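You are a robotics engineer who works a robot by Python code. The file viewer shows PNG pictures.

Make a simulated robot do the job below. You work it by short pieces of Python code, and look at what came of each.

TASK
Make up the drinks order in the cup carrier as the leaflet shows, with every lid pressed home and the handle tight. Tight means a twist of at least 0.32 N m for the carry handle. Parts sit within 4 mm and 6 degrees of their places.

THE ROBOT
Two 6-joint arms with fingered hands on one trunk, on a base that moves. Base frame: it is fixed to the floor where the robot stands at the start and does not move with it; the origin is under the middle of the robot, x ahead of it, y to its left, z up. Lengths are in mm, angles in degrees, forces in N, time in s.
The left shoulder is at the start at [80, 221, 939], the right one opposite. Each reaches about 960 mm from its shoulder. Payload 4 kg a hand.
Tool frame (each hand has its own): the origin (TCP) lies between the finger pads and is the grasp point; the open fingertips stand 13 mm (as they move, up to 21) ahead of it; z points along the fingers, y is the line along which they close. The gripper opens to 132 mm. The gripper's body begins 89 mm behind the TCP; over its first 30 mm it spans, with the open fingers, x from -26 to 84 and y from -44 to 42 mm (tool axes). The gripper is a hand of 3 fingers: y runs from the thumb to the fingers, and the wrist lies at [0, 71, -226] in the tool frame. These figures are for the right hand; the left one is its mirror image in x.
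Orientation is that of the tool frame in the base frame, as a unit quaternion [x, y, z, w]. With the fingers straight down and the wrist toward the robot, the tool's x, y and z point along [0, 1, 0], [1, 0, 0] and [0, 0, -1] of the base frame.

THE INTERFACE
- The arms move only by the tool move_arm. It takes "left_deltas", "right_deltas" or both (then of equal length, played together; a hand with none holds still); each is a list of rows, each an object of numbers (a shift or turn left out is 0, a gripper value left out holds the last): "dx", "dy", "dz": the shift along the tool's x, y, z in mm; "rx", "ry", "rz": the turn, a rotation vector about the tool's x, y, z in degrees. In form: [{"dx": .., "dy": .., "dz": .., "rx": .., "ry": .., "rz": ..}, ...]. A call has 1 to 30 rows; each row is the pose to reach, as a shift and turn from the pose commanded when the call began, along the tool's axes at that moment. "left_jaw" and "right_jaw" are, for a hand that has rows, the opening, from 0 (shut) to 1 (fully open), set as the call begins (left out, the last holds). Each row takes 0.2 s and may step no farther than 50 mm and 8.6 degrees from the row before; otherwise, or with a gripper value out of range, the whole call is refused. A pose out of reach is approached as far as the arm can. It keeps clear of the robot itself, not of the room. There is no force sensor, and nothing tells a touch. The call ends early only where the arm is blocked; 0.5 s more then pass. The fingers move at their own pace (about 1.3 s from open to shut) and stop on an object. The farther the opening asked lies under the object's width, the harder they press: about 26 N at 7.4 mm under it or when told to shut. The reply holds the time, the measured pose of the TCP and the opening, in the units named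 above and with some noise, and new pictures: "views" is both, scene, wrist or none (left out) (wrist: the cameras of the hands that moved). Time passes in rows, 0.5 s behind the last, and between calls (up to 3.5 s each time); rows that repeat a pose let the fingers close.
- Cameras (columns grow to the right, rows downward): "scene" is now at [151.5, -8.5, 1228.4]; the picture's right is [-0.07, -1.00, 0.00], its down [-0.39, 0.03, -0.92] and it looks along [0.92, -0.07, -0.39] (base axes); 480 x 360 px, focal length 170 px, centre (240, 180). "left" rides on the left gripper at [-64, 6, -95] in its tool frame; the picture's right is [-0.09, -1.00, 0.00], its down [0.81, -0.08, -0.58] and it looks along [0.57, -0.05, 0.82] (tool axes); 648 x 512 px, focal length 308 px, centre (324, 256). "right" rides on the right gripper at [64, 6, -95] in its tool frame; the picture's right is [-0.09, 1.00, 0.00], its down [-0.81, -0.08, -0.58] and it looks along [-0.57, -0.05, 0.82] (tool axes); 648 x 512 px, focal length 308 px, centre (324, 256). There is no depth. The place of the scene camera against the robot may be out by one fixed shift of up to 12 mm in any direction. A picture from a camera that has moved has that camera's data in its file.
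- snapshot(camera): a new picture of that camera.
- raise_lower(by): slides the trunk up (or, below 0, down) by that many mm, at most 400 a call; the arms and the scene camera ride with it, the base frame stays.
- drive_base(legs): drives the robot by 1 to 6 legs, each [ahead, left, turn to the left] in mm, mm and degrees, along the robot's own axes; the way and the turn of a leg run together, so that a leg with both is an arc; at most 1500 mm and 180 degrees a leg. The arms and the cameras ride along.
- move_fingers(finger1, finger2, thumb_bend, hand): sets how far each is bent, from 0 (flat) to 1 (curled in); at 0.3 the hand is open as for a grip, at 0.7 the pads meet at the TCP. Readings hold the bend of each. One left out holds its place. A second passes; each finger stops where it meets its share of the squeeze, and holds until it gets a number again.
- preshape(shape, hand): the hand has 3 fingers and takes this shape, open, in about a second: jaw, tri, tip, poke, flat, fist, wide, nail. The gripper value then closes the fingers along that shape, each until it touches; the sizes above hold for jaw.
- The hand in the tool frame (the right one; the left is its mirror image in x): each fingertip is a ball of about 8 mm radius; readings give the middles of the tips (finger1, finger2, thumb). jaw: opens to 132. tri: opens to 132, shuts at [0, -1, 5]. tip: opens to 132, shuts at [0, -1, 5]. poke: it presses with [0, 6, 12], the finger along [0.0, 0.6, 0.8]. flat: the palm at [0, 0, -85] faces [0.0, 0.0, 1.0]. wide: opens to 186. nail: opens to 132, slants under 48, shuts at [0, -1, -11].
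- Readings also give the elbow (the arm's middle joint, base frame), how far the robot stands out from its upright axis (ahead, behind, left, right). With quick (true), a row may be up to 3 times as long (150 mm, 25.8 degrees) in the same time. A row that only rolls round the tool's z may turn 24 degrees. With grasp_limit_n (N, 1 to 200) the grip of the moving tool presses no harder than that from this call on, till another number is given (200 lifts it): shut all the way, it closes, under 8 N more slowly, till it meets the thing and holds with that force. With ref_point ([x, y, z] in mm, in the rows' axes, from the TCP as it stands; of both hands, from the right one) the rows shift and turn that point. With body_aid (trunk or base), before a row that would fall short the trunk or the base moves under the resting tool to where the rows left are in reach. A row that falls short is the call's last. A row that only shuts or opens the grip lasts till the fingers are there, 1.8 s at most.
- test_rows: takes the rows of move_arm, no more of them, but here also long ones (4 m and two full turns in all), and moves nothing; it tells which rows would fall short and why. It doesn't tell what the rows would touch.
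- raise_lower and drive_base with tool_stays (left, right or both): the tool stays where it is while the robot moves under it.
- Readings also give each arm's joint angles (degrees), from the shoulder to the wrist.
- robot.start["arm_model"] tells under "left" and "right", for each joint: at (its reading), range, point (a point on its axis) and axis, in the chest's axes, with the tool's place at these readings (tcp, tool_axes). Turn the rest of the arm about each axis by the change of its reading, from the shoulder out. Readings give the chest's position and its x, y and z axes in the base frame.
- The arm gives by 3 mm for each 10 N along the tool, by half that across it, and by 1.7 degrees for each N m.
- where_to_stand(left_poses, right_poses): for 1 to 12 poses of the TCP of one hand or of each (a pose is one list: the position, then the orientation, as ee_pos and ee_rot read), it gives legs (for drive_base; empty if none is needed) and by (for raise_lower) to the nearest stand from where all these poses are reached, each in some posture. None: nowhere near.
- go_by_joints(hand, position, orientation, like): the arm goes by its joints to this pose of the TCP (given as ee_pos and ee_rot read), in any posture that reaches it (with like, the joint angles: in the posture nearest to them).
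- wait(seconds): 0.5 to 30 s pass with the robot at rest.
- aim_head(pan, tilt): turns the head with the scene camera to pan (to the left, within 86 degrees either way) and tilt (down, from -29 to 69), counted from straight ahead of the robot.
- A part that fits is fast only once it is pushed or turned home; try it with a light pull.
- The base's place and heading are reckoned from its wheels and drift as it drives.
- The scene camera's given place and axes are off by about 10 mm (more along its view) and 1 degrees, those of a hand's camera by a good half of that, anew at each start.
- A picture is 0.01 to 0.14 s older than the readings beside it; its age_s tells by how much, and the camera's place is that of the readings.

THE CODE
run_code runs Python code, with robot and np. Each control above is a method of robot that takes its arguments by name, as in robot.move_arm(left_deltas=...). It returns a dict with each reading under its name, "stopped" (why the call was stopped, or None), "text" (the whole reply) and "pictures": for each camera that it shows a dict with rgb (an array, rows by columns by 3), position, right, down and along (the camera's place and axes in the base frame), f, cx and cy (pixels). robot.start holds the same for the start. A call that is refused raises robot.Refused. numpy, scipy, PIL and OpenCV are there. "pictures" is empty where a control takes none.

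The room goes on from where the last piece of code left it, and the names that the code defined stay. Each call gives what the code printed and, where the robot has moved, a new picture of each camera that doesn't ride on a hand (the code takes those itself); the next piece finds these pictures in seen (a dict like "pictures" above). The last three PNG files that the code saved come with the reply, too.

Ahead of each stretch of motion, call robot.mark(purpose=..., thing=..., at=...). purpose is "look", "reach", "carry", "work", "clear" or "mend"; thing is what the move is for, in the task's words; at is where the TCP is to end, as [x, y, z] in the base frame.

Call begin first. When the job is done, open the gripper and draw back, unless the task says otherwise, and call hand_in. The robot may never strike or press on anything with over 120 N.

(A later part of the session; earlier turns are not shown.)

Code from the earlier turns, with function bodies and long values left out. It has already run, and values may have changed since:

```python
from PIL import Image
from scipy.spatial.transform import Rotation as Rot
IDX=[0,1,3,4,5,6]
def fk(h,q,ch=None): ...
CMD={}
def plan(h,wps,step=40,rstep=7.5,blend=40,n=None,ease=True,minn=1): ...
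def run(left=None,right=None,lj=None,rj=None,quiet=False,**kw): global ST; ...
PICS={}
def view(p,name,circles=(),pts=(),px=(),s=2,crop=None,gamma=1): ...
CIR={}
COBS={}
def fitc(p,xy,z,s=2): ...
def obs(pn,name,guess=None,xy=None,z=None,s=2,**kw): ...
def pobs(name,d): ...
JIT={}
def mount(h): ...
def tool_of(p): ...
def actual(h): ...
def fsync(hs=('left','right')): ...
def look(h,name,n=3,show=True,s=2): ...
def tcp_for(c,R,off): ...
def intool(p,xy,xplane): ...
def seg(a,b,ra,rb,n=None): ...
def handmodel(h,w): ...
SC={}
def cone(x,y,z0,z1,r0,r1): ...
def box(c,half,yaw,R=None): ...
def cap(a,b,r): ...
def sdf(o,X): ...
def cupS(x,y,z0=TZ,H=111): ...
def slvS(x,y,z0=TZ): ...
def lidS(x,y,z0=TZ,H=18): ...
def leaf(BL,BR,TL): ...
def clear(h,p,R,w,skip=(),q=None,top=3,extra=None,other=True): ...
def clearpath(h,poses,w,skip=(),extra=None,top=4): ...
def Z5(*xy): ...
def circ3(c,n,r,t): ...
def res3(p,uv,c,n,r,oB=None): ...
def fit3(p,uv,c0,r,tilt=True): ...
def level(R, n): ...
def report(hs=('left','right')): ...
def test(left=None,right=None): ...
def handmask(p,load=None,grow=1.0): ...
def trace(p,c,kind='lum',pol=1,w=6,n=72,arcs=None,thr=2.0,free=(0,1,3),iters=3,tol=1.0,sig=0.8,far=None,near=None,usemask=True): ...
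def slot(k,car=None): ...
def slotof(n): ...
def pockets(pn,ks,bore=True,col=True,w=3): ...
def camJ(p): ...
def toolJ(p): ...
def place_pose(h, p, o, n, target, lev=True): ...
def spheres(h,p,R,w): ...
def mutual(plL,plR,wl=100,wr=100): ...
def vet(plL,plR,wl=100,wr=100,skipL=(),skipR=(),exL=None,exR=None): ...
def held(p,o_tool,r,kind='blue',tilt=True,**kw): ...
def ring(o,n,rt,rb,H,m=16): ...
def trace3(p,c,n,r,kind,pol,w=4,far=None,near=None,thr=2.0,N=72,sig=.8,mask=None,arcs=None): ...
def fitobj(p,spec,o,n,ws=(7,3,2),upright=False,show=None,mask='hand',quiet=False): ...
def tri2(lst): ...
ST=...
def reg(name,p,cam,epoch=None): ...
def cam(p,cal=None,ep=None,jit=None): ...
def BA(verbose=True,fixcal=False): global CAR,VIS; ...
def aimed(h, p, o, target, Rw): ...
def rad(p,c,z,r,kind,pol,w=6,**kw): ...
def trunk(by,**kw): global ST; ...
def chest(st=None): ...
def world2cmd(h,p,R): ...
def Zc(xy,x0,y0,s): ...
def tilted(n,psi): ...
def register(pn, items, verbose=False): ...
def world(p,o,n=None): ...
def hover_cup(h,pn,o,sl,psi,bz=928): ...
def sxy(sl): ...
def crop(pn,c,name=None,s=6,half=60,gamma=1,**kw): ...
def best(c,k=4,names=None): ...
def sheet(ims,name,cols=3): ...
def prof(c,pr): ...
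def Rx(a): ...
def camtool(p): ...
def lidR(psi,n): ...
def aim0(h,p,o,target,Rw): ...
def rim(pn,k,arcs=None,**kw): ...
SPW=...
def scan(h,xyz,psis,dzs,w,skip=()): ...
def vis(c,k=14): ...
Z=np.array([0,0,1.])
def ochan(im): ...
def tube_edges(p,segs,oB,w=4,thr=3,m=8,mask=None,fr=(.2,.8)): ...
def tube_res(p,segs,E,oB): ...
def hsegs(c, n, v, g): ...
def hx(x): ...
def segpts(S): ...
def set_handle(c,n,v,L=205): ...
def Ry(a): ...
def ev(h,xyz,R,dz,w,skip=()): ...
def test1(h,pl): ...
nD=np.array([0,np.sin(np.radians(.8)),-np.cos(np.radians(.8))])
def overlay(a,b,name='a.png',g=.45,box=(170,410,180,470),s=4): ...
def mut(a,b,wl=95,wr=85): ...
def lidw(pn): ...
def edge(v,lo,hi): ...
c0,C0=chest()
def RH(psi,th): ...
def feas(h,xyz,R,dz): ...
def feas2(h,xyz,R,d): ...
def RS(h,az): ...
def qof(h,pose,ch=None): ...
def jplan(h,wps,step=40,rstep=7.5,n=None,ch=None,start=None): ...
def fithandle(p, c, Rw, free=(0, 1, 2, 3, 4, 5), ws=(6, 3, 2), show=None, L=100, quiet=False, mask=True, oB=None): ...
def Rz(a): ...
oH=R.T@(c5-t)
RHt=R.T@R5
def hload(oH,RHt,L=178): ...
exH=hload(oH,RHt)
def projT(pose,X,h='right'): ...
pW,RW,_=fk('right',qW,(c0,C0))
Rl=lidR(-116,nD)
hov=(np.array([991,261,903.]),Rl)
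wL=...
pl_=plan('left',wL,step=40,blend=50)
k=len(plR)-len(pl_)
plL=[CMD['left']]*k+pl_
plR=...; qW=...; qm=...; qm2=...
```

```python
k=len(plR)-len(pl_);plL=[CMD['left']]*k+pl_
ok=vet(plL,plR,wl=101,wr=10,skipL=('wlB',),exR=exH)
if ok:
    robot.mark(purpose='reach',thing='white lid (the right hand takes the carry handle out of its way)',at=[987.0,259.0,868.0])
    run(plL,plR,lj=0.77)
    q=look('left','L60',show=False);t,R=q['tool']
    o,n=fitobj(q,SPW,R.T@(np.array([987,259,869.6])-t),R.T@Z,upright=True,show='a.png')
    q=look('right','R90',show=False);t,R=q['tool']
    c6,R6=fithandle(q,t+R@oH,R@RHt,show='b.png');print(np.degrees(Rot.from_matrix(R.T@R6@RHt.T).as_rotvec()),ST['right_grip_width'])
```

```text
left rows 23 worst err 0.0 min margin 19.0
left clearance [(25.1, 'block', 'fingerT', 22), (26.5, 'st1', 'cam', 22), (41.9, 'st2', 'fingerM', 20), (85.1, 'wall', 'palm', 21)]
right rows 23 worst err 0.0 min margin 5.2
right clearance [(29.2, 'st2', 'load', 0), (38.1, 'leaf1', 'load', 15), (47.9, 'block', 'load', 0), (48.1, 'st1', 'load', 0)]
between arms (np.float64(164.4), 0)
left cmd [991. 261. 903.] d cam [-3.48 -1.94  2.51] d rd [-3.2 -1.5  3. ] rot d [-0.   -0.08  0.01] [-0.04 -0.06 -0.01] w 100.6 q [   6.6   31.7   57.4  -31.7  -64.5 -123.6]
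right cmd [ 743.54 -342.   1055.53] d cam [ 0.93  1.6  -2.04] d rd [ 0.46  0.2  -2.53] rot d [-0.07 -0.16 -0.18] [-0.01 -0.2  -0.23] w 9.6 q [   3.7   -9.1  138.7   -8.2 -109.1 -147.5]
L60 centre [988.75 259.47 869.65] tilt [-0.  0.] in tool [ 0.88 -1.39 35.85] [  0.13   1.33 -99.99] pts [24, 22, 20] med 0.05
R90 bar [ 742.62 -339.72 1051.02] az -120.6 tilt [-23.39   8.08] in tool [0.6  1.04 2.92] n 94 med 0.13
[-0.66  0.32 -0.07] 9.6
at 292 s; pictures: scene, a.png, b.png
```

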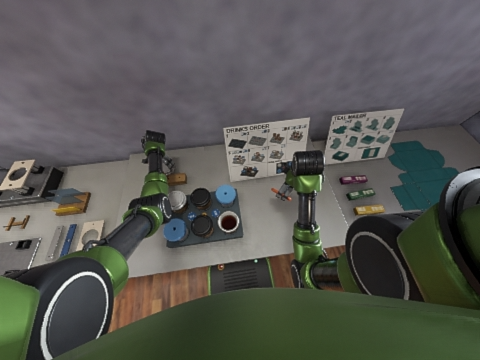

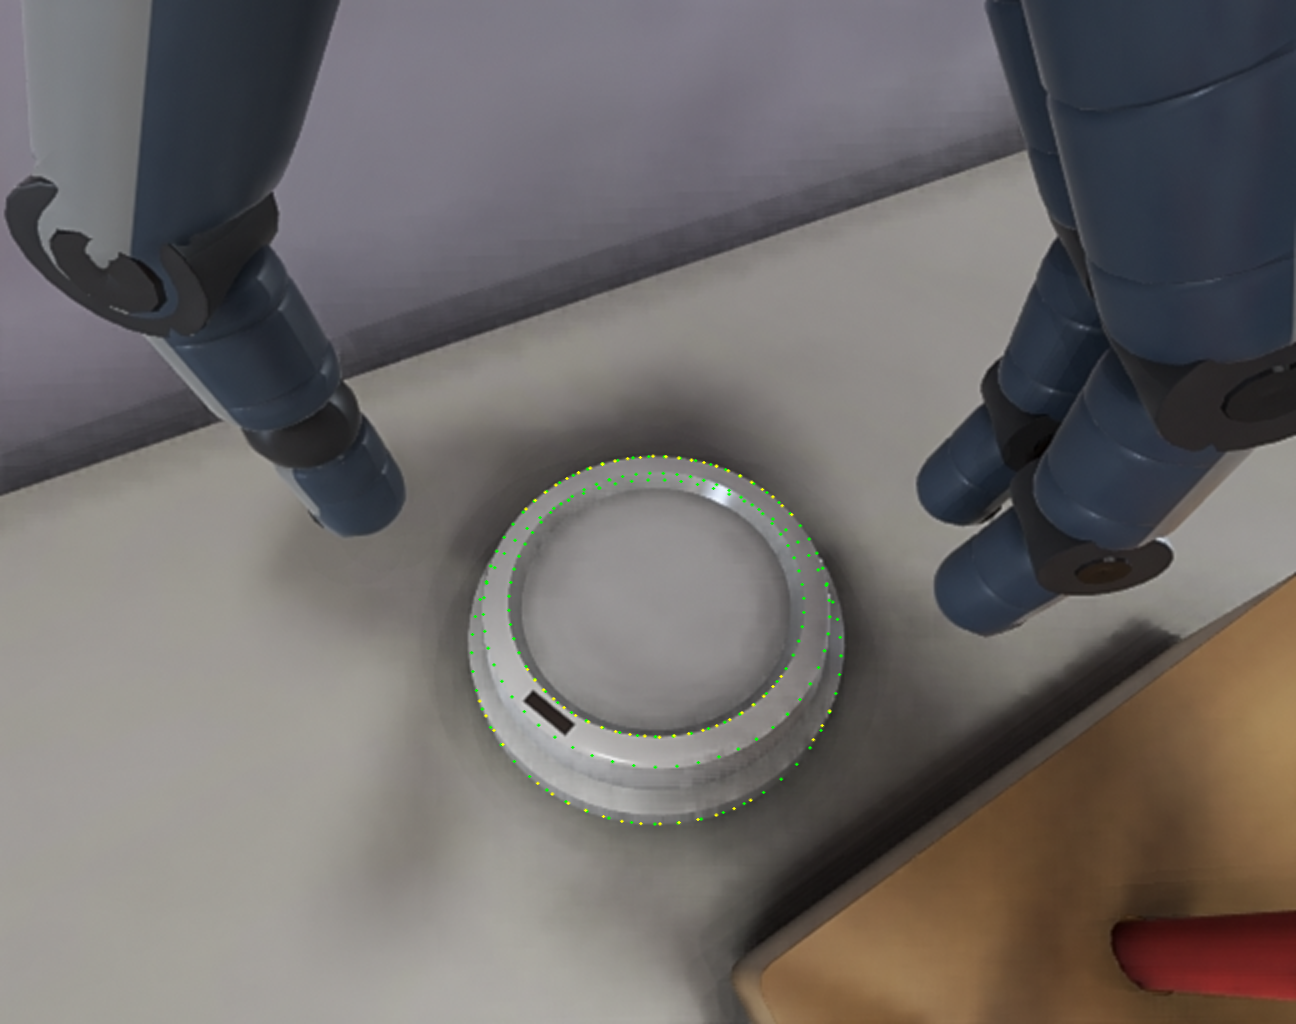

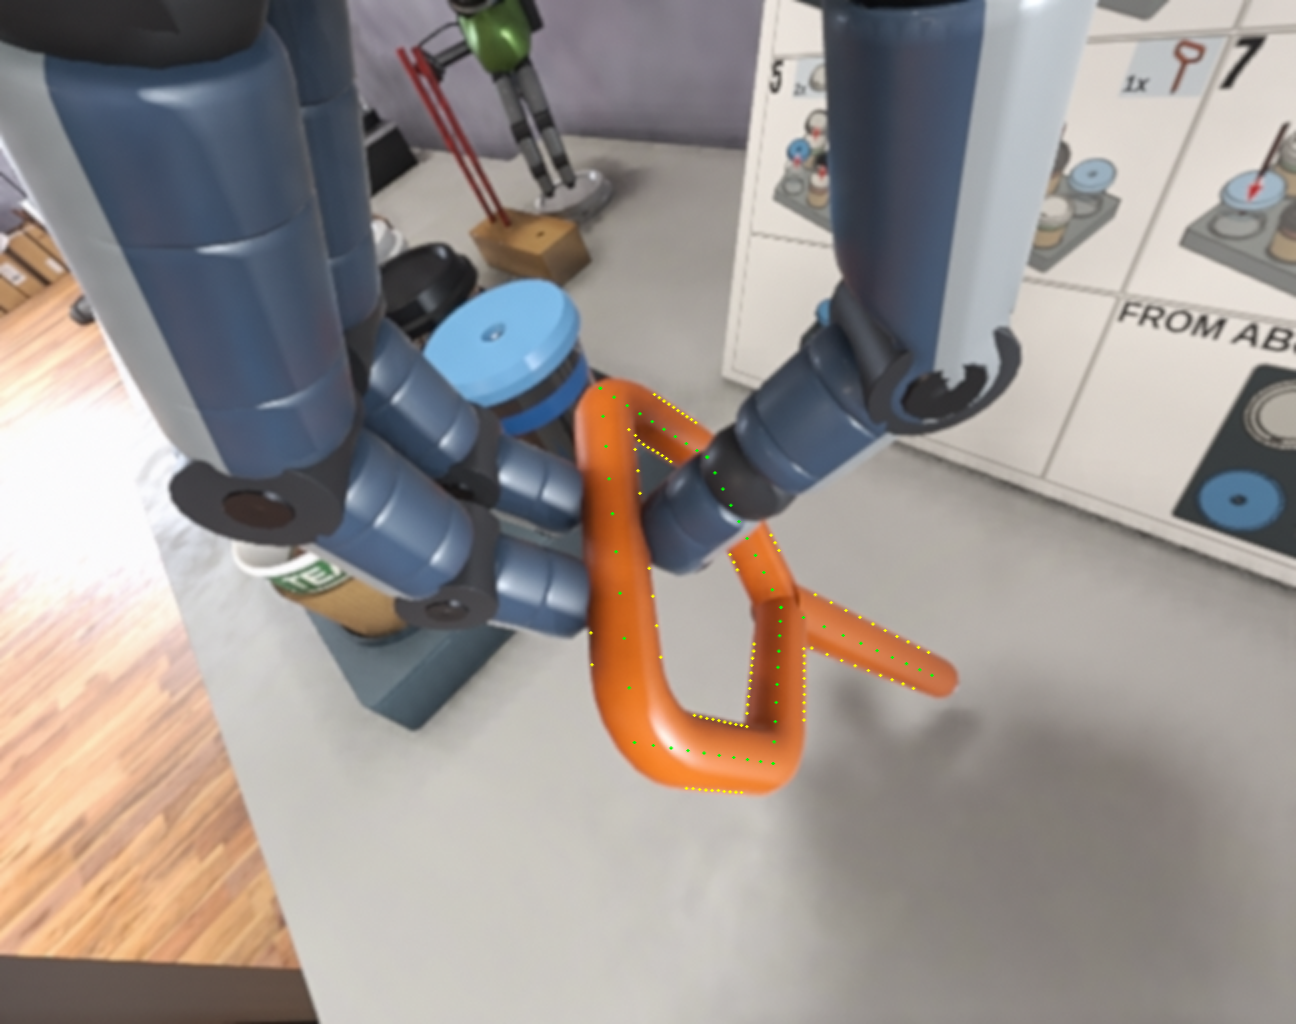

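```python
q=PICS['L60'];lc=np.array([988.75,259.47,869.6])
g=aim0('left',q,np.array([0,-0.8,-0.5]),lc,lidR(-116,nD));print(g[0])
pl=plan('left',[g],step=14,minn=3)
run(pl,None)
q=look('left','L61',show=False);t,R=q['tool']
o,n=fitobj(q,SPW,R.T@(lc-t),R.T@Z,upright=True,show='a.png')
```

```text
[991.88 260.69 866.6 ]
left cmd [991.88 260.69 866.6 ] d cam [-3.33  0.06  1.26] d rd [-4.48 -0.09  2.8 ] rot d [-0.06 -0.19  0.02] [-0.01 -0.03 -0.  ] w 100.6 q [   6.6   33.5   48.3  -33.9  -58.3 -119.1]
L61 centre [989.26 260.92 868.38] tilt [-0.  0.] in tool [ 0.57 -0.46 -0.52] [  0.21   1.41 -99.99] pts [24, 22, 23] med 0.09
at 293 s; pictures: scene, a.png
```

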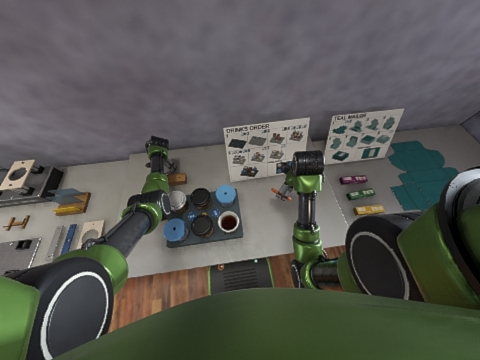

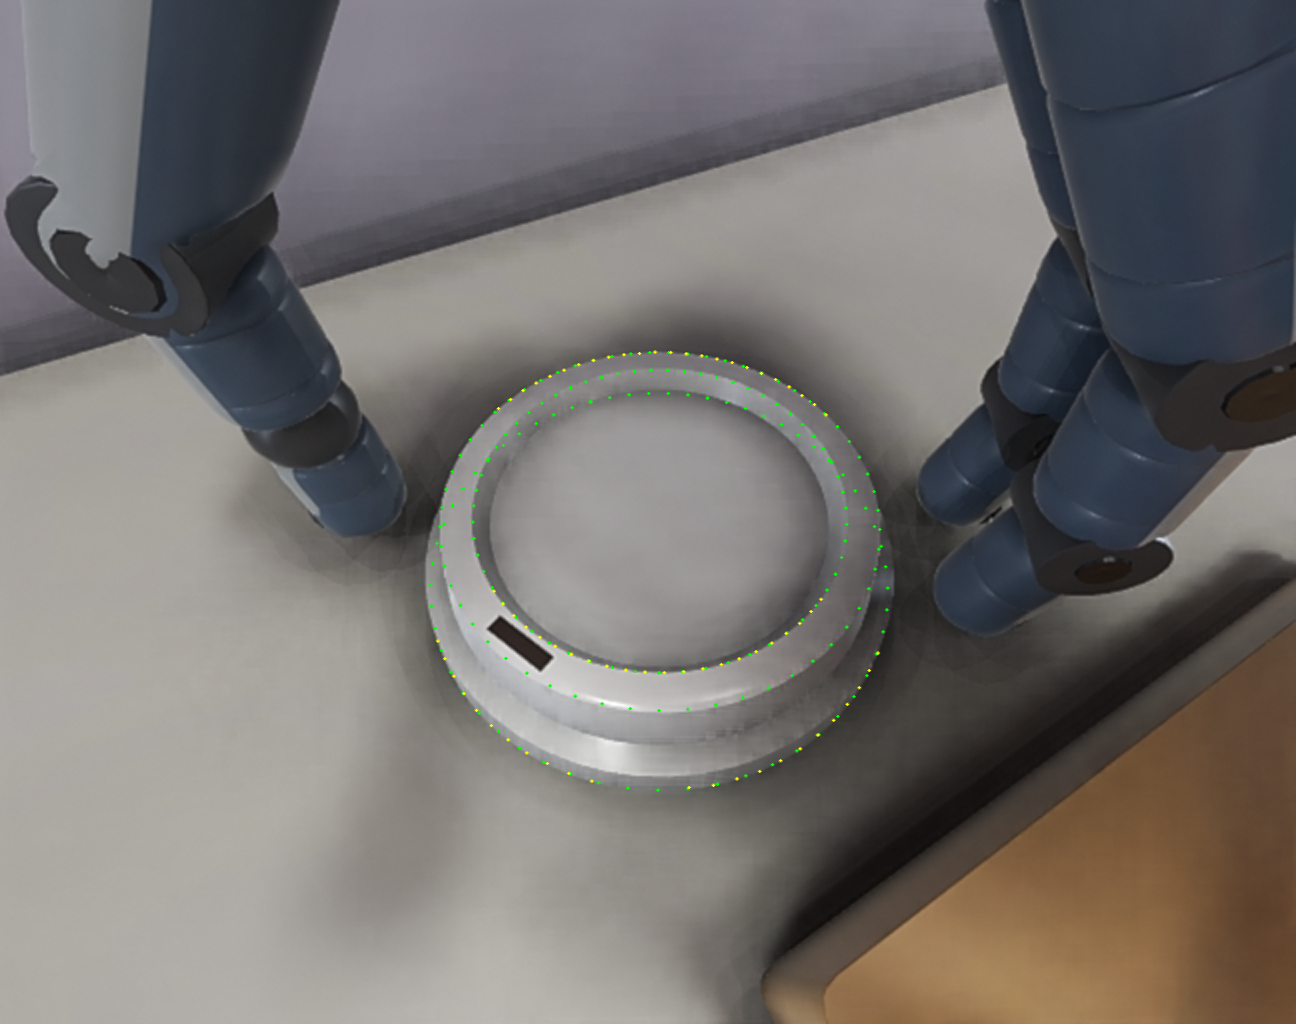

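```python
run([CMD['left']],None,lj=74/132.,grasp_limit_n=12) if False else run([CMD['left']],None,lj=0.0,grasp_limit_n=12)
print(ST['left_grip_width'],ST['left_fingertips'])
if ST['left_grip_width']>80:
    run([CMD['left']],None);print(ST['left_grip_width'],ST['left_fingertips'])
q=look('left','L62',show=False)
o,n=fitobj(q,SPW,o,n,upright=True)
if 70<ST['left_grip_width']<81:
    robot.mark(purpose='carry',thing='white lid',at=[650.8,-120.4,981.0])
    cp,cR=CMD['left']
    run([(cp+[0.1*d,0,d],cR) for d in (3,9,17,26)],None)
    q=look('left','L63',show=False)
    o,n=fitobj(q,SPW,o,n,show='a.png');print(ST['left_grip_width'],ST['left_fingertips'])
```

```text
left cmd [991.88 260.69 866.6 ] d cam [-3.32  0.05  1.61] d rd [-4.38 -0.19  3.1 ] rot d [-0.02 -0.25  0.04] [-0.06 -0.25 -0.  ] w 76.1 q [   6.6   33.5   48.4  -34.   -58.3 -119. ]
76.1 [[-11.8, 48.5, 4.6], [12.1, 49.6, 4.9], [0.2, -44.8, 4.0]]
L62 centre [988.16 258.64 868.51] tilt [0. 0.] in tool [ 0.56  2.06 -0.27] [  0.28   1.3  -99.99] pts [24, 22, 25] med 0.10
left cmd [994.48 260.69 892.6 ] d cam [-4.44 -2.28  3.24] d rd [-2.48 -1.19  3.1 ] rot d [-0.03 -0.18  0.02] [-0.06 -0.25  0.14] w 74.0 q [   6.5   32.7   53.9  -32.5  -62.4 -121.9]
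L63 centre [989.94 255.77 893.61] tilt [ 1.31 -0.67] in tool [1.06 2.38 2.27] [  2.74   1.41 -99.95] pts [12, 22, 25] med 0.19
74.0 [[-12.0, 47.5, 4.5], [12.1, 49.6, 4.9], [0.0, -43.1, 3.8]]
at 296 s; pictures: scene, a.png
```

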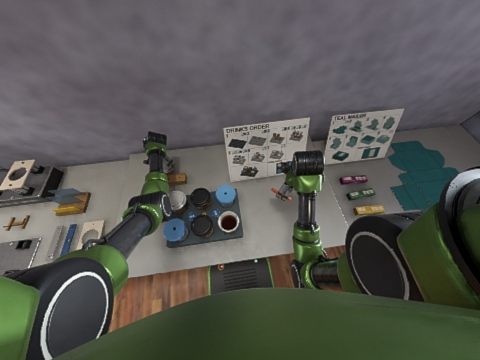

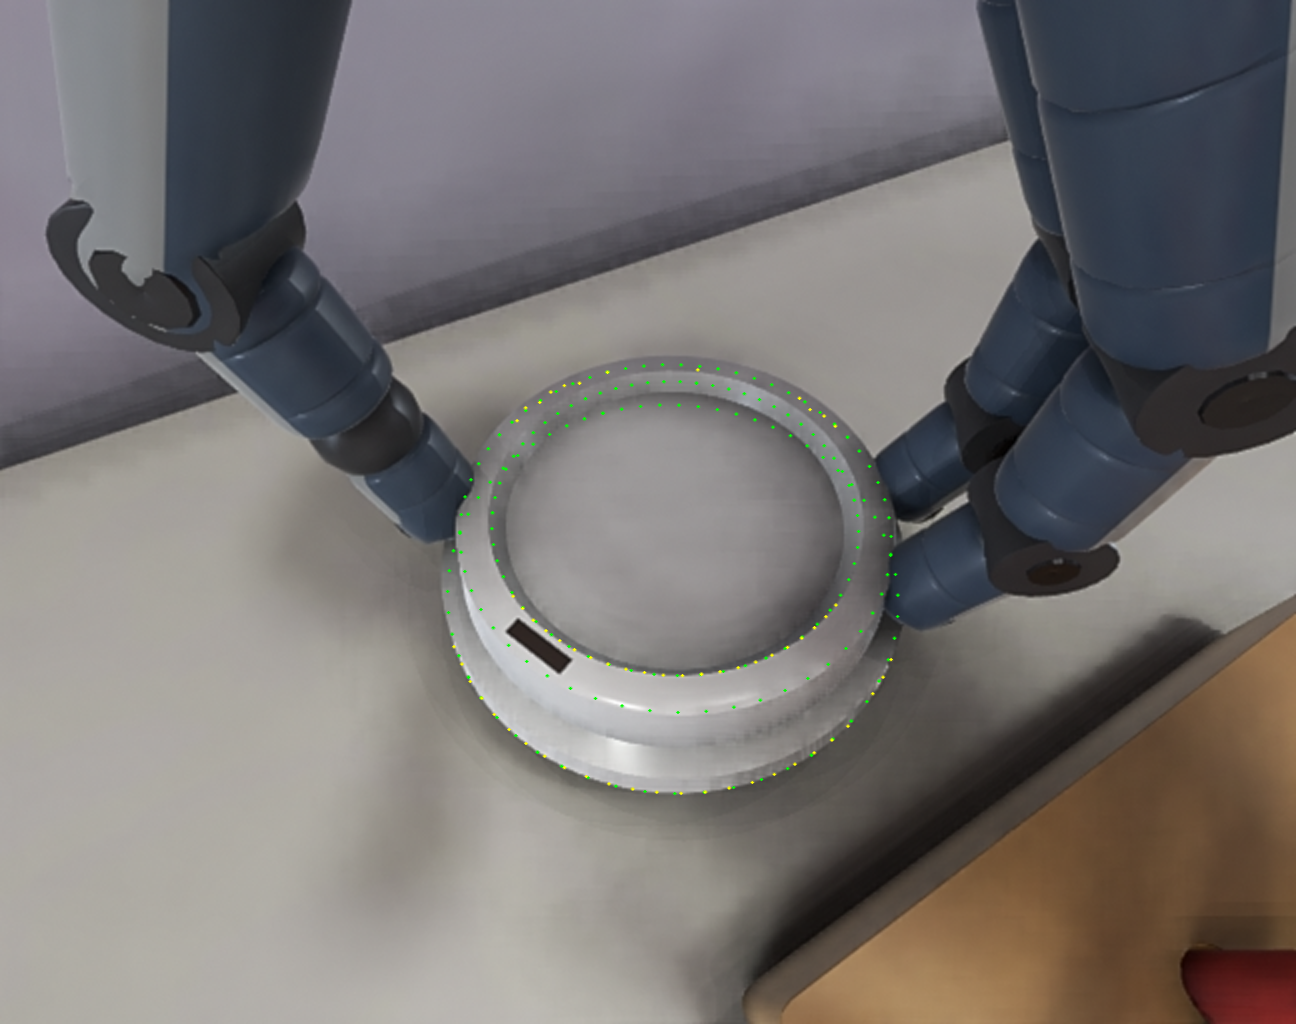

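```python
SPW2=[(0,40.33,{'kind':'lin','pol':-1,'far':55,'thr':.6}),SPW[1],SPW[2],(0,34.5,{'kind':'lin','pol':1,'far':45,'thr':.6})]
o62,n62=fitobj(PICS['L62'],SPW,np.array([0.56,2.06,-0.27]),nD,ws=(3,2))
oW,nW=fitobj(PICS['L63'],SPW2[:3],o62,n62,ws=(2.5,2,1.5),show='a.png')
SC.pop('wlB',None)
exW=np.array([[oW[0]+40*np.cos(a),oW[1]+40*np.sin(a),oW[2]+12,8] for a in np.linspace(0,2*np.pi,16,endpoint=False)])
Rt=lidR(-155,nW)
g=(np.array([650.8,-120.4,1001.6])-Rt@oW-np.array([-3.5,-1.5,1.5]),Rt)
wL=[(np.array([1003,215,950.]),lidR(-118,nW)),(np.array([975,110,1015.]),lidR(-124,nW)),(np.array([850,5,1026.]),lidR(-136,nW)),(np.array([690,-98,1020.]),lidR(-151,nW)),g]
plL=plan('left',wL,step=38,blend=60)
print(len(plL),vet(plL,None,wl=74,wr=10,exL=exW))
print([np.round(r[0]).tolist() for r in plL])
```

```text
L62 centre [988.18 258.69 868.51] tilt [0.1  0.19] in tool [ 0.56  2.01 -0.27] [   0.29    0.93 -100.  ] pts [24, 22, 25] med 0.08
L63 centre [989.45 256.   895.87] tilt [0.29 0.03] in tool [0.52 2.43 0.01] [  0.61   1.09 -99.99] pts [22, 22, 25] med 0.06
left rows 18 worst err 0.0 min margin 15.0
left clearance [(10.1, 'cFR', 'load', 17), (16.3, 'st2', 'cam', 2), (18.8, 'lBR', 'load', 15), (19.9, 'lBM', 'load', 13)]
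between arms (np.float64(133.2), 17)
18 True
[[996.0, 251.0, 905.0], [999.0, 232.0, 928.0], [997.0, 205.0, 952.0], [993.0, 177.0, 973.0], [985.0, 148.0, 991.0], [971.0, 119.0, 1006.0], [950.0, 92.0, 1015.0], [924.0, 68.0, 1019.0], [897.0, 45.0, 1022.0], [870.0, 22.0, 1024.0], [841.0, 1.0, 1025.0], [812.0, -19.0, 1024.0], [783.0, -38.0, 1023.0], [753.0, -58.0, 1022.0], [723.0, -77.0, 1020.0], [693.0, -95.0, 1016.0], [669.0, -110.0, 1007.0], [656.0, -117.0, 1000.0]]
at 296 s; pictures: scene, a.png
```

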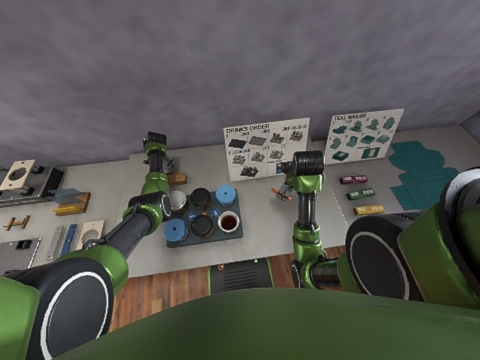

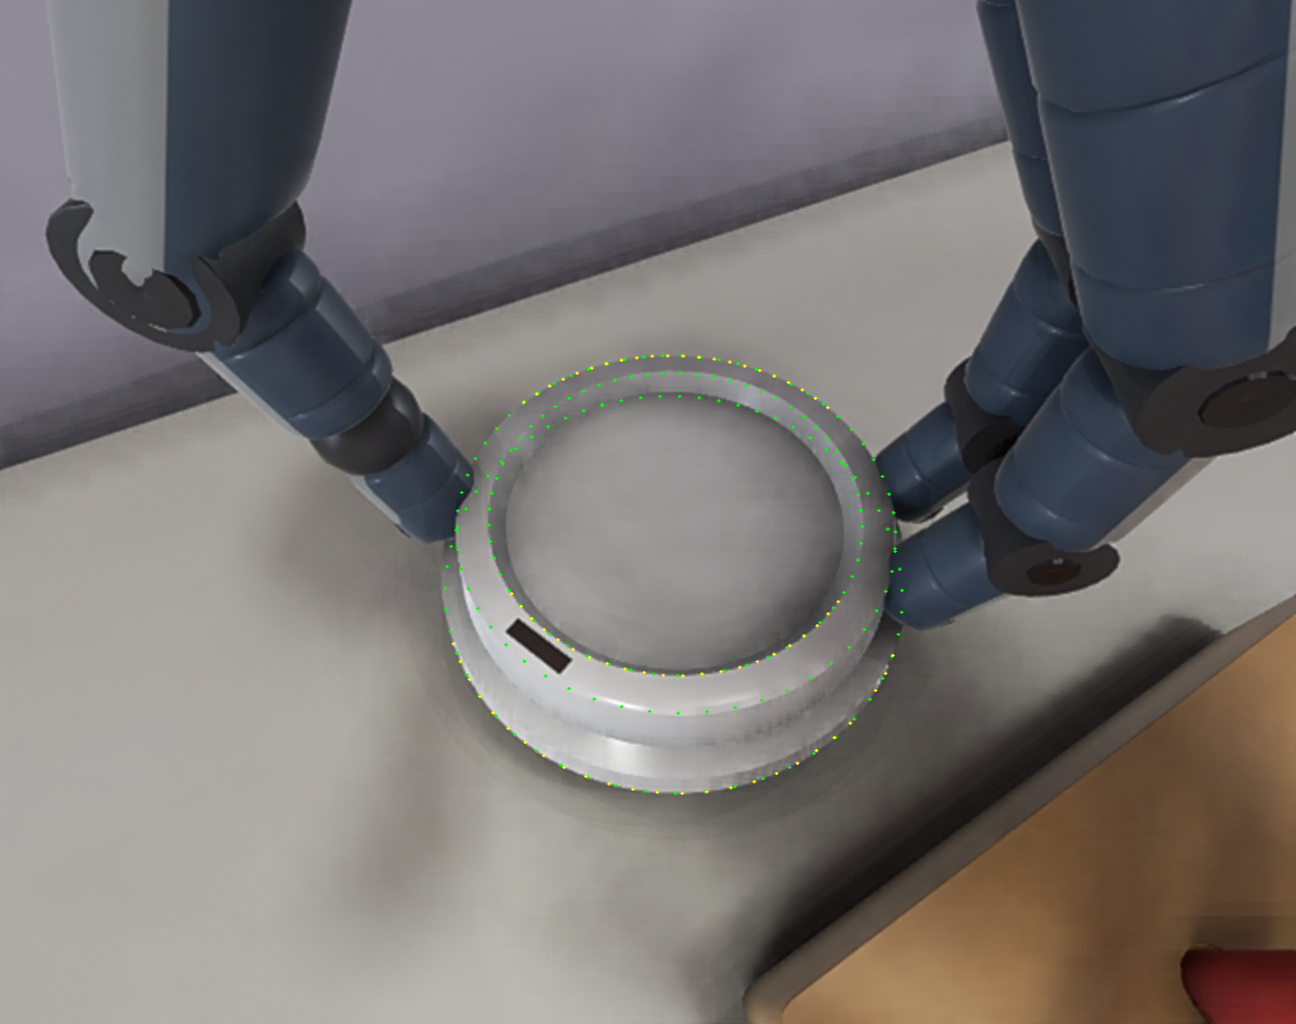

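```python
wL=[(np.array([1014,222,955.]),lidR(-118,nW)),(np.array([985,110,1018.]),lidR(-124,nW)),(np.array([850,5,1028.]),lidR(-136,nW)),(np.array([690,-98,1021.]),lidR(-151,nW)),g]
plL=plan('left',wL,step=38,blend=60)
if vet(plL,None,wl=74,wr=10,exL=exW):
    run(plL,None)
    q=look('left','L64',show=False)
    o,n=fitobj(q,SPW,oW,nW,ws=(2.5,2,1.5))
    view(q,'a.png',circles=[CIR['rFR'],CIR['nut'],CIR['creamRw'],CIR['colFR']])
    q=look('right','R91',show=False);view(q,'b.png',circles=[CIR['rFR']],crop=(60,180,300,380),s=5)
```

```text
left rows 18 worst err 0.0 min margin 14.9
left clearance [(10.1, 'cFR', 'load', 17), (19.6, 'lBR', 'load', 15), (21.4, 'lBM', 'load', 13), (23.6, 'lFM', 'load', 16)]
between arms (np.float64(133.2), 17)
left cmd [ 656.28 -117.4  1000.08] d cam [-4.07 -2.61  1.8 ] d rd [-4.28 -0.2   2.12] rot d [-0.18 -0.12  0.21] [-0.06 -0.14  0.16] w 74.0 q [ -55.3  -13.9  131.7  -37.8 -100.2 -120.8]
L64 centre [ 650.34 -121.72 1001.99] tilt [0.08 0.37] in tool [ 0.75  2.41 -0.07] [   0.46    0.62 -100.  ] pts [18, 4, 25] med 0.11
at 300 s; pictures: scene, a.png, b.png
```

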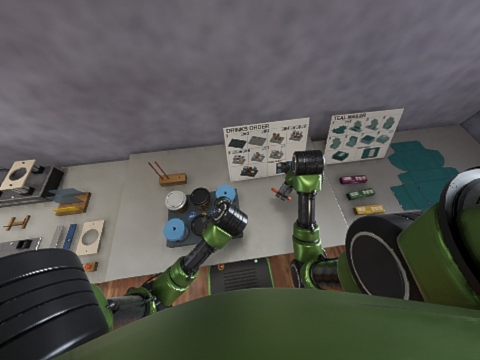

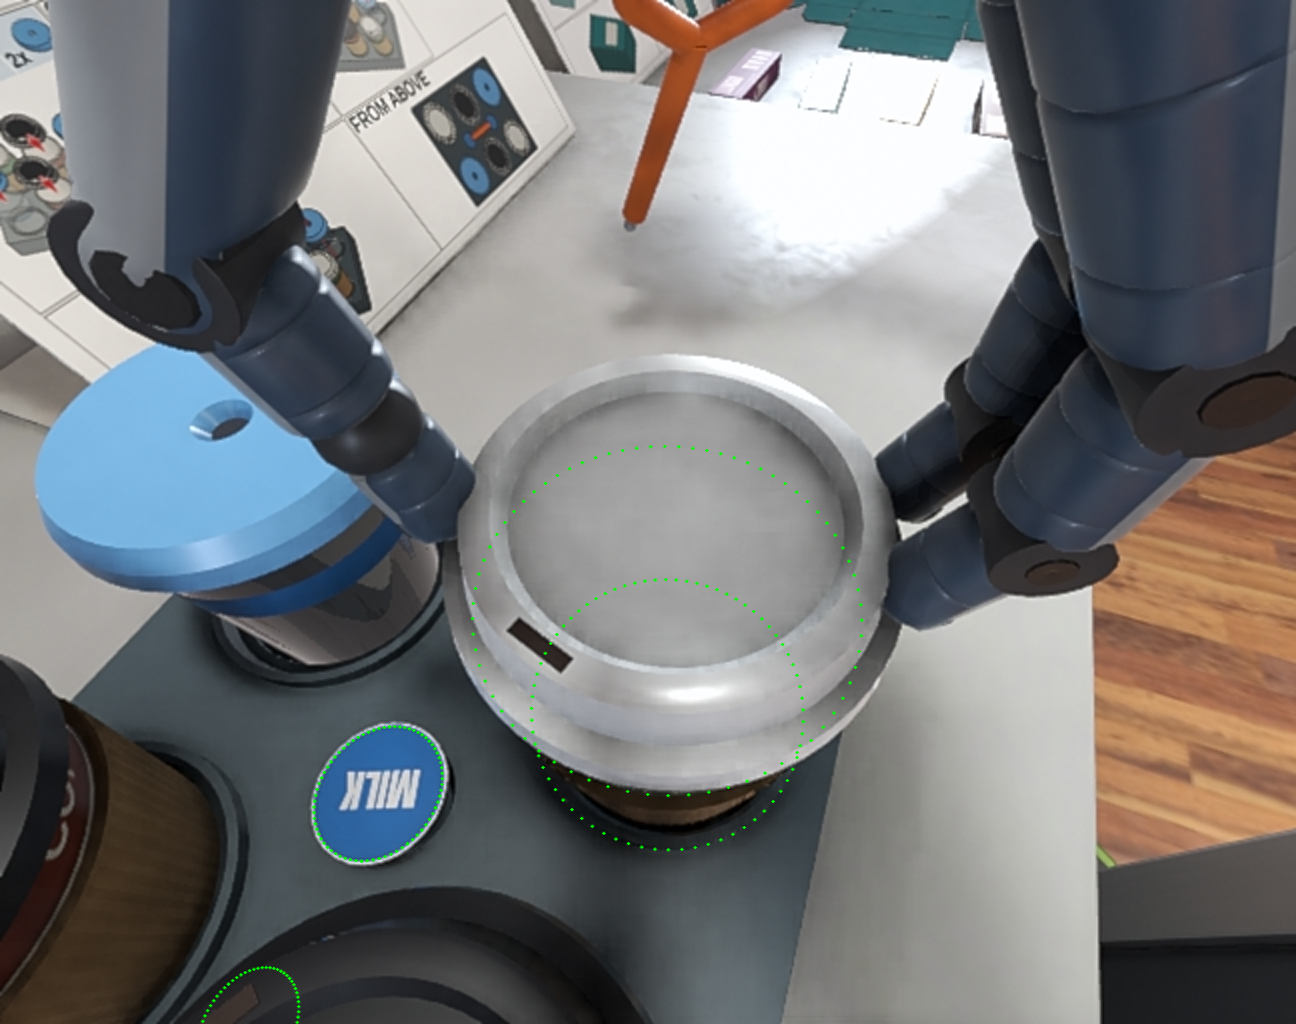

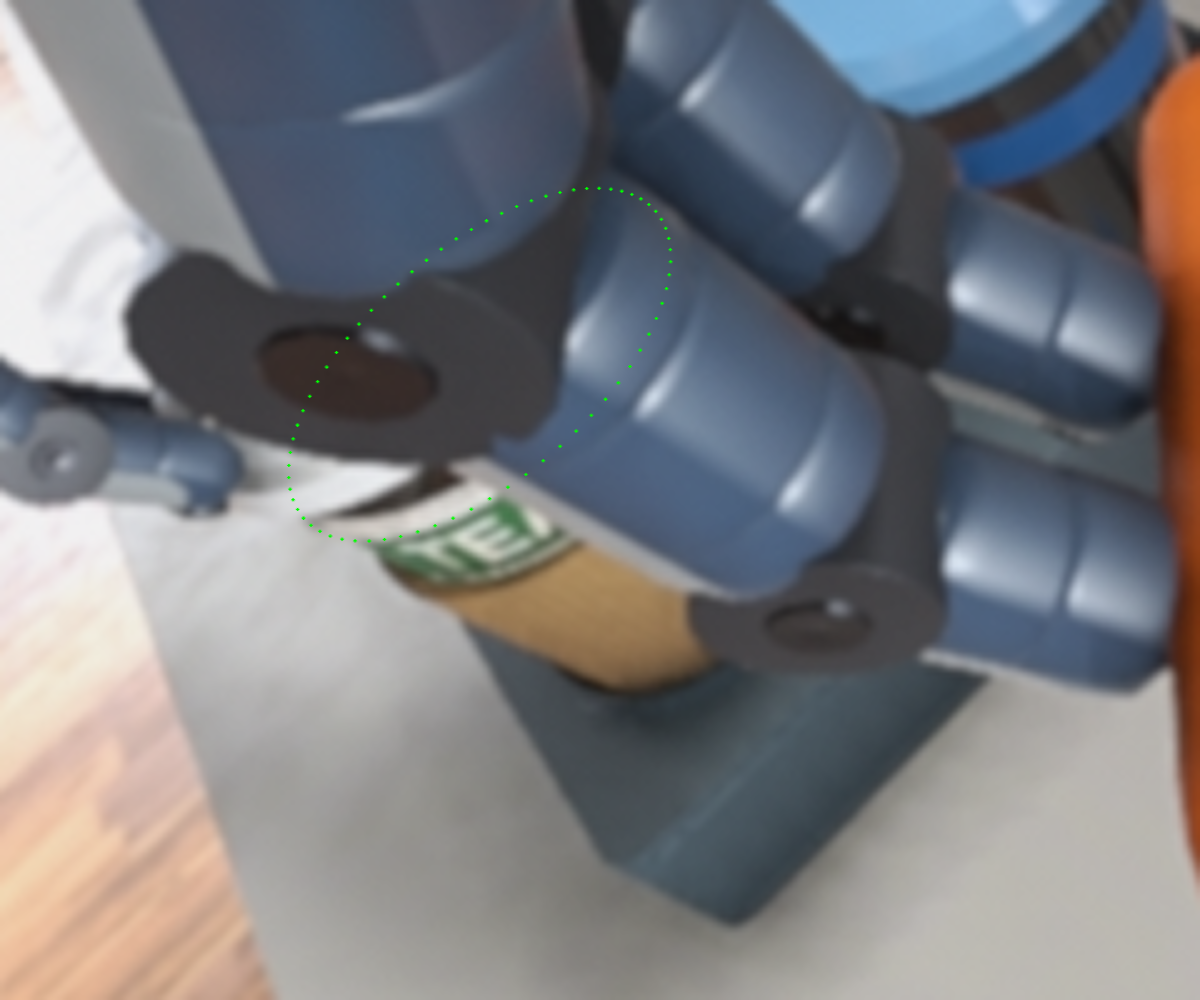

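```python
PICS['L64']['mask']=handmask(PICS['L64'])
obs('L64','creamRw',kind='lin',pol=1,w=4,free=(0,1),thr=1.5)
q=PICS['L64'];t,R=q['tool']
view(q,'a.png',px=[COBS[k] for k in COBS if k[0]=='L64'],circles=[CIR['colBR'],CIR['colBM'],CIR['colFR']],crop=(0,260,450,460),s=3,gamma=.7)
BA(verbose=['rFR','creamRw'])
tJ,RJ=toolJ(q);print(tJ+RJ@oW,np.degrees((RJ@nW)[:2]),JIT['L64'])
crop('L64',PICS['R91']['tool'][0]+PICS['R91']['tool'][1]@(oH-RHt[:,2]*165),'b.png',s=14,half=30);
```

```text
L64 creamRw [706.61 -51.76 903.5   17.99] 27
L [ 0.76 -5.2  -0.68 -0.43  0.88  0.71] R [-3.69  0.97 -4.6   0.6  -0.96  0.5 ] ep1 [-0.34  0.78  0.04] car [697.35   3.05   8.69 132.09 115.19] [0.28 0.26 0.05]
creamRw [706.72 -52.89 903.52  17.99] [0.31 0.27 1.04 0.06]
rFR [ 650.79 -120.35  968.     44.31] [0.32 0.29 1.03 0.08]
worst px [(('L49', 'rFM'), 1.49), (('L2', 'slvM'), 1.43), (('L1', 'hdb'), 1.43), (('L43', 'rBM'), 1.4), (('L19', 'bBLb'), 1.4)]
[ 650.31 -122.4  1001.97] [-0.13  0.23] [-0.32  0.6   0.41 -0.04 -0.03  0.01]
at 300 s; pictures: a.png, b.png
```

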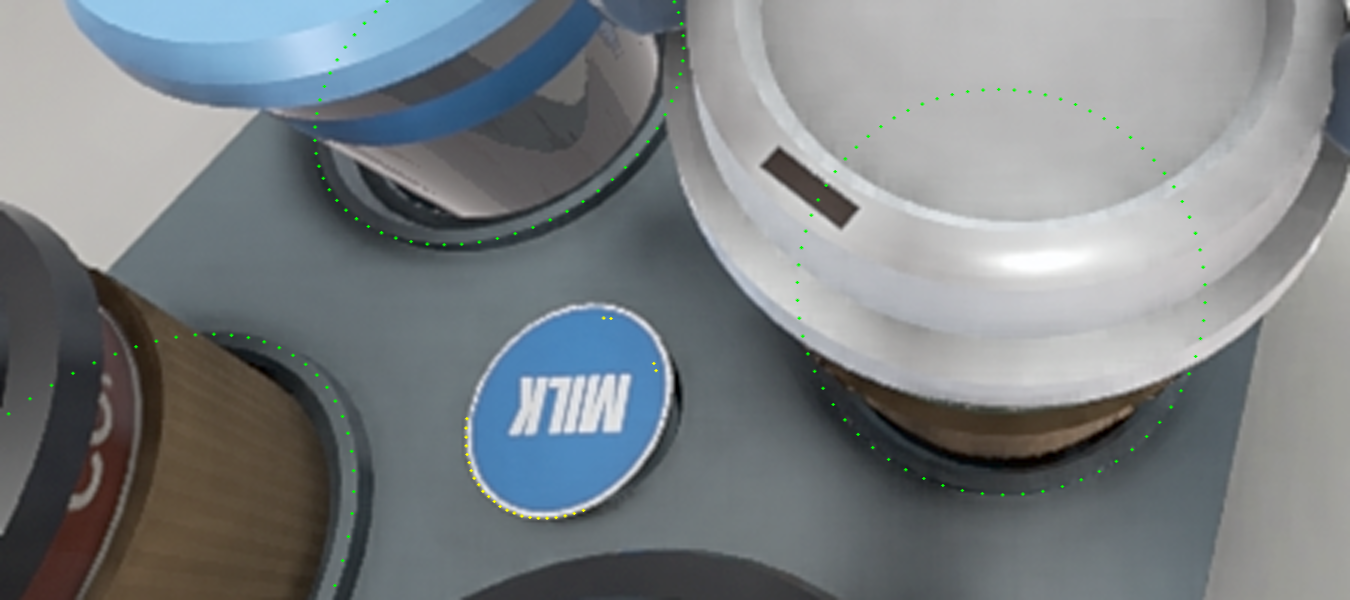

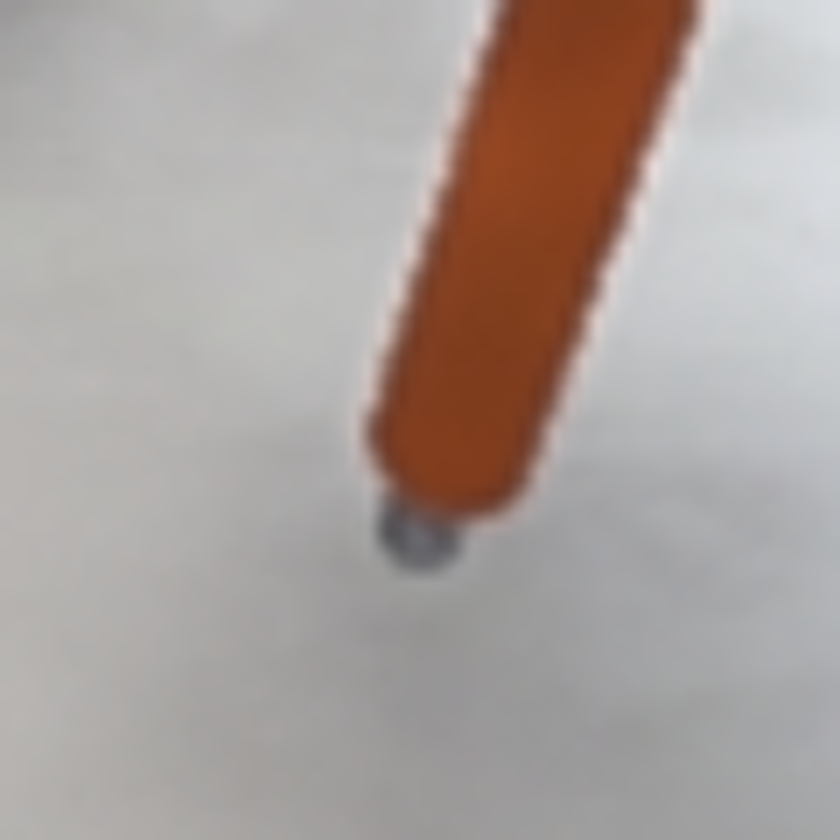

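```python
g=place_pose('left',PICS['L64'],oW,nW,[650.8,-120.4,981.5]);seatFR=g;print(g[0])
robot.mark(purpose='work',thing='white lid on the front right cup',at=[651.0,-120.4,980.0])
run([(g[0]+[0,0,d],g[1]) for d in (14,9,4,0,-3.5,-6.5,-8.3,-8.3)],None)
q=look('left','L65',show=False)
o,n=fitobj(q,SPW,oW,nW,ws=(2.5,2,1.5),upright=True,show='a.png')
print(ST['left_grip_width'],q['tool'][0])
q=look('right','R92',show=False);view(q,'b.png',crop=(80,240,240,340),s=7);
```

```text
[ 656.76 -115.41  979.61]
left cmd [ 656.76 -115.41  971.31] d cam [-4.01 -3.83  9.84] d rd [-3.06 -3.19 10.39] rot d [-0.73 -0.34  0.21] [-0.77 -0.38  0.17] w 73.9 q [ -54.6  -15.1  129.   -36.9  -96.7 -118.7]
L65 centre [ 650.79 -121.29  982.23] tilt [-0.  0.] in tool [ 1.04  2.66 -1.03] [  1.56   1.12 -99.98] pts [20, 3, 25] med 0.08
73.9 [ 652.75 -119.24  981.15]
at 302 s; pictures: scene, a.png, b.png
```

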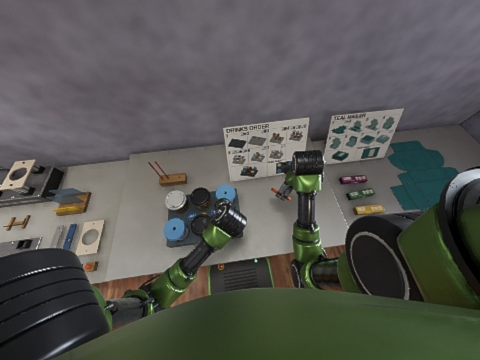

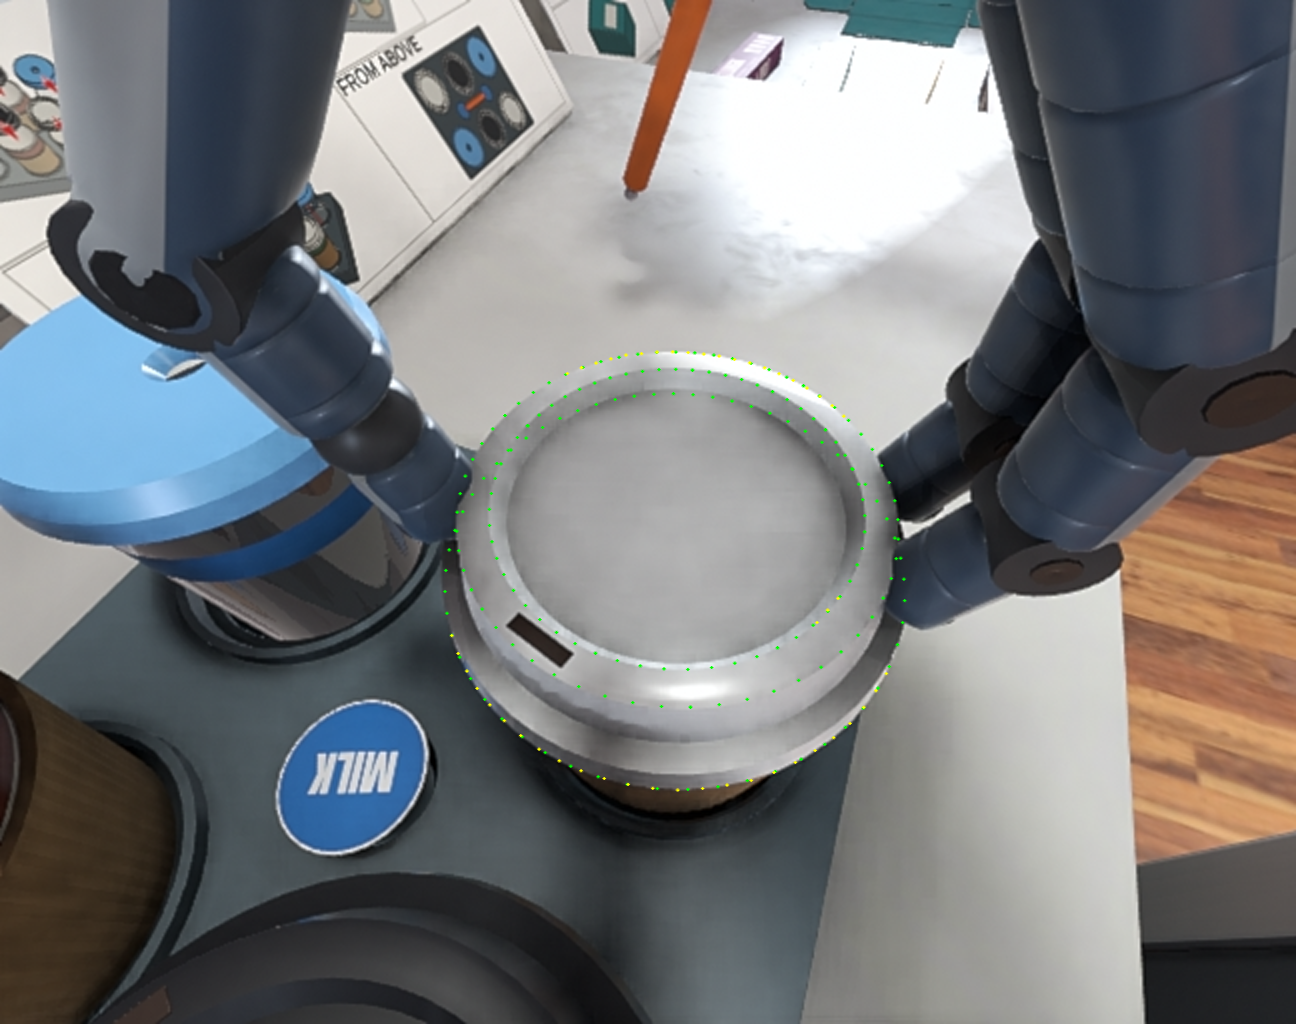

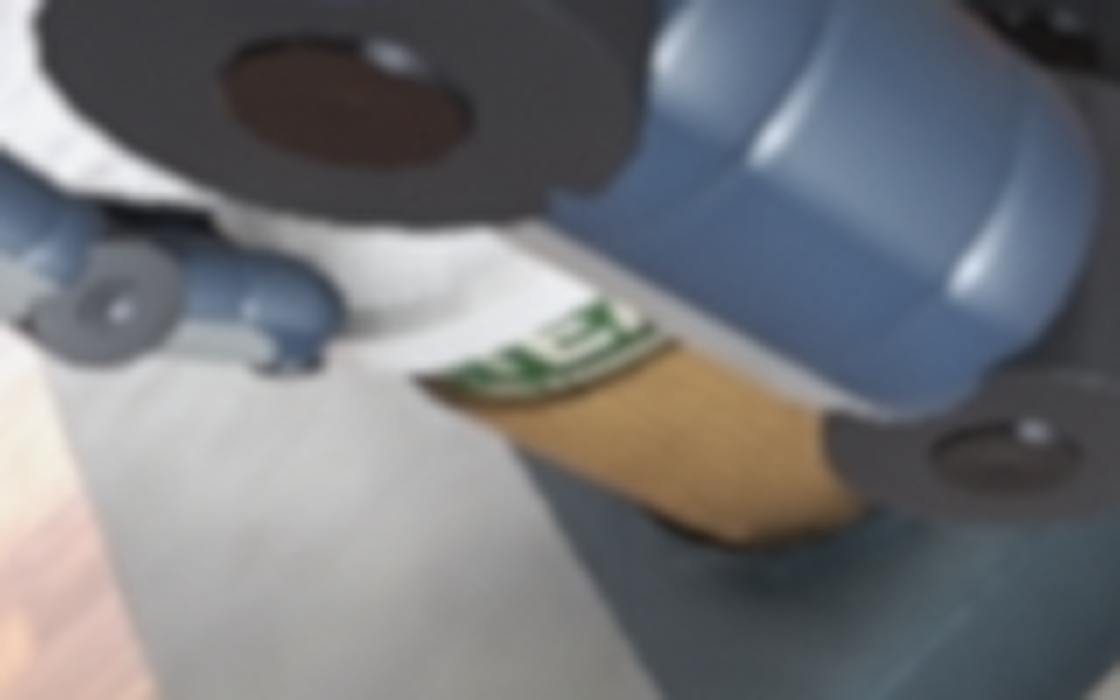

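```python
g=seatFR
run([(g[0]+[0,0,d],g[1]) for d in (-2,3,7.5)],None)
q=look('right','R93',show=False)
ims=[view(PICS[k],None,crop=(110,255,210,325),s=9) for k in ('R92','R93')]
Image.fromarray(np.vstack(ims)).save('a.png')
q=look('left','L66',show=False);o,n=fitobj(q,SPW,oW,nW,ws=(2.5,2,1.5),upright=True);print(ST['left_grip_width'])
```

```text
left cmd [ 656.76 -115.41  987.11] d cam [-4.75 -2.38  0.62] d rd [-2.96 -0.99  1.99] rot d [-0.15 -0.27  0.19] [-0.13 -0.24  0.16] w 74.4 q [ -55.   -14.7  130.   -37.5  -98.3 -119.7]
L66 centre [ 650.18 -119.63  987.38] tilt [ 0. -0.] in tool [0.88 2.44 0.38] [   0.58    0.8  -100.  ] pts [18, 3, 25] med 0.10
74.4
at 303 s; pictures: scene, a.png
```

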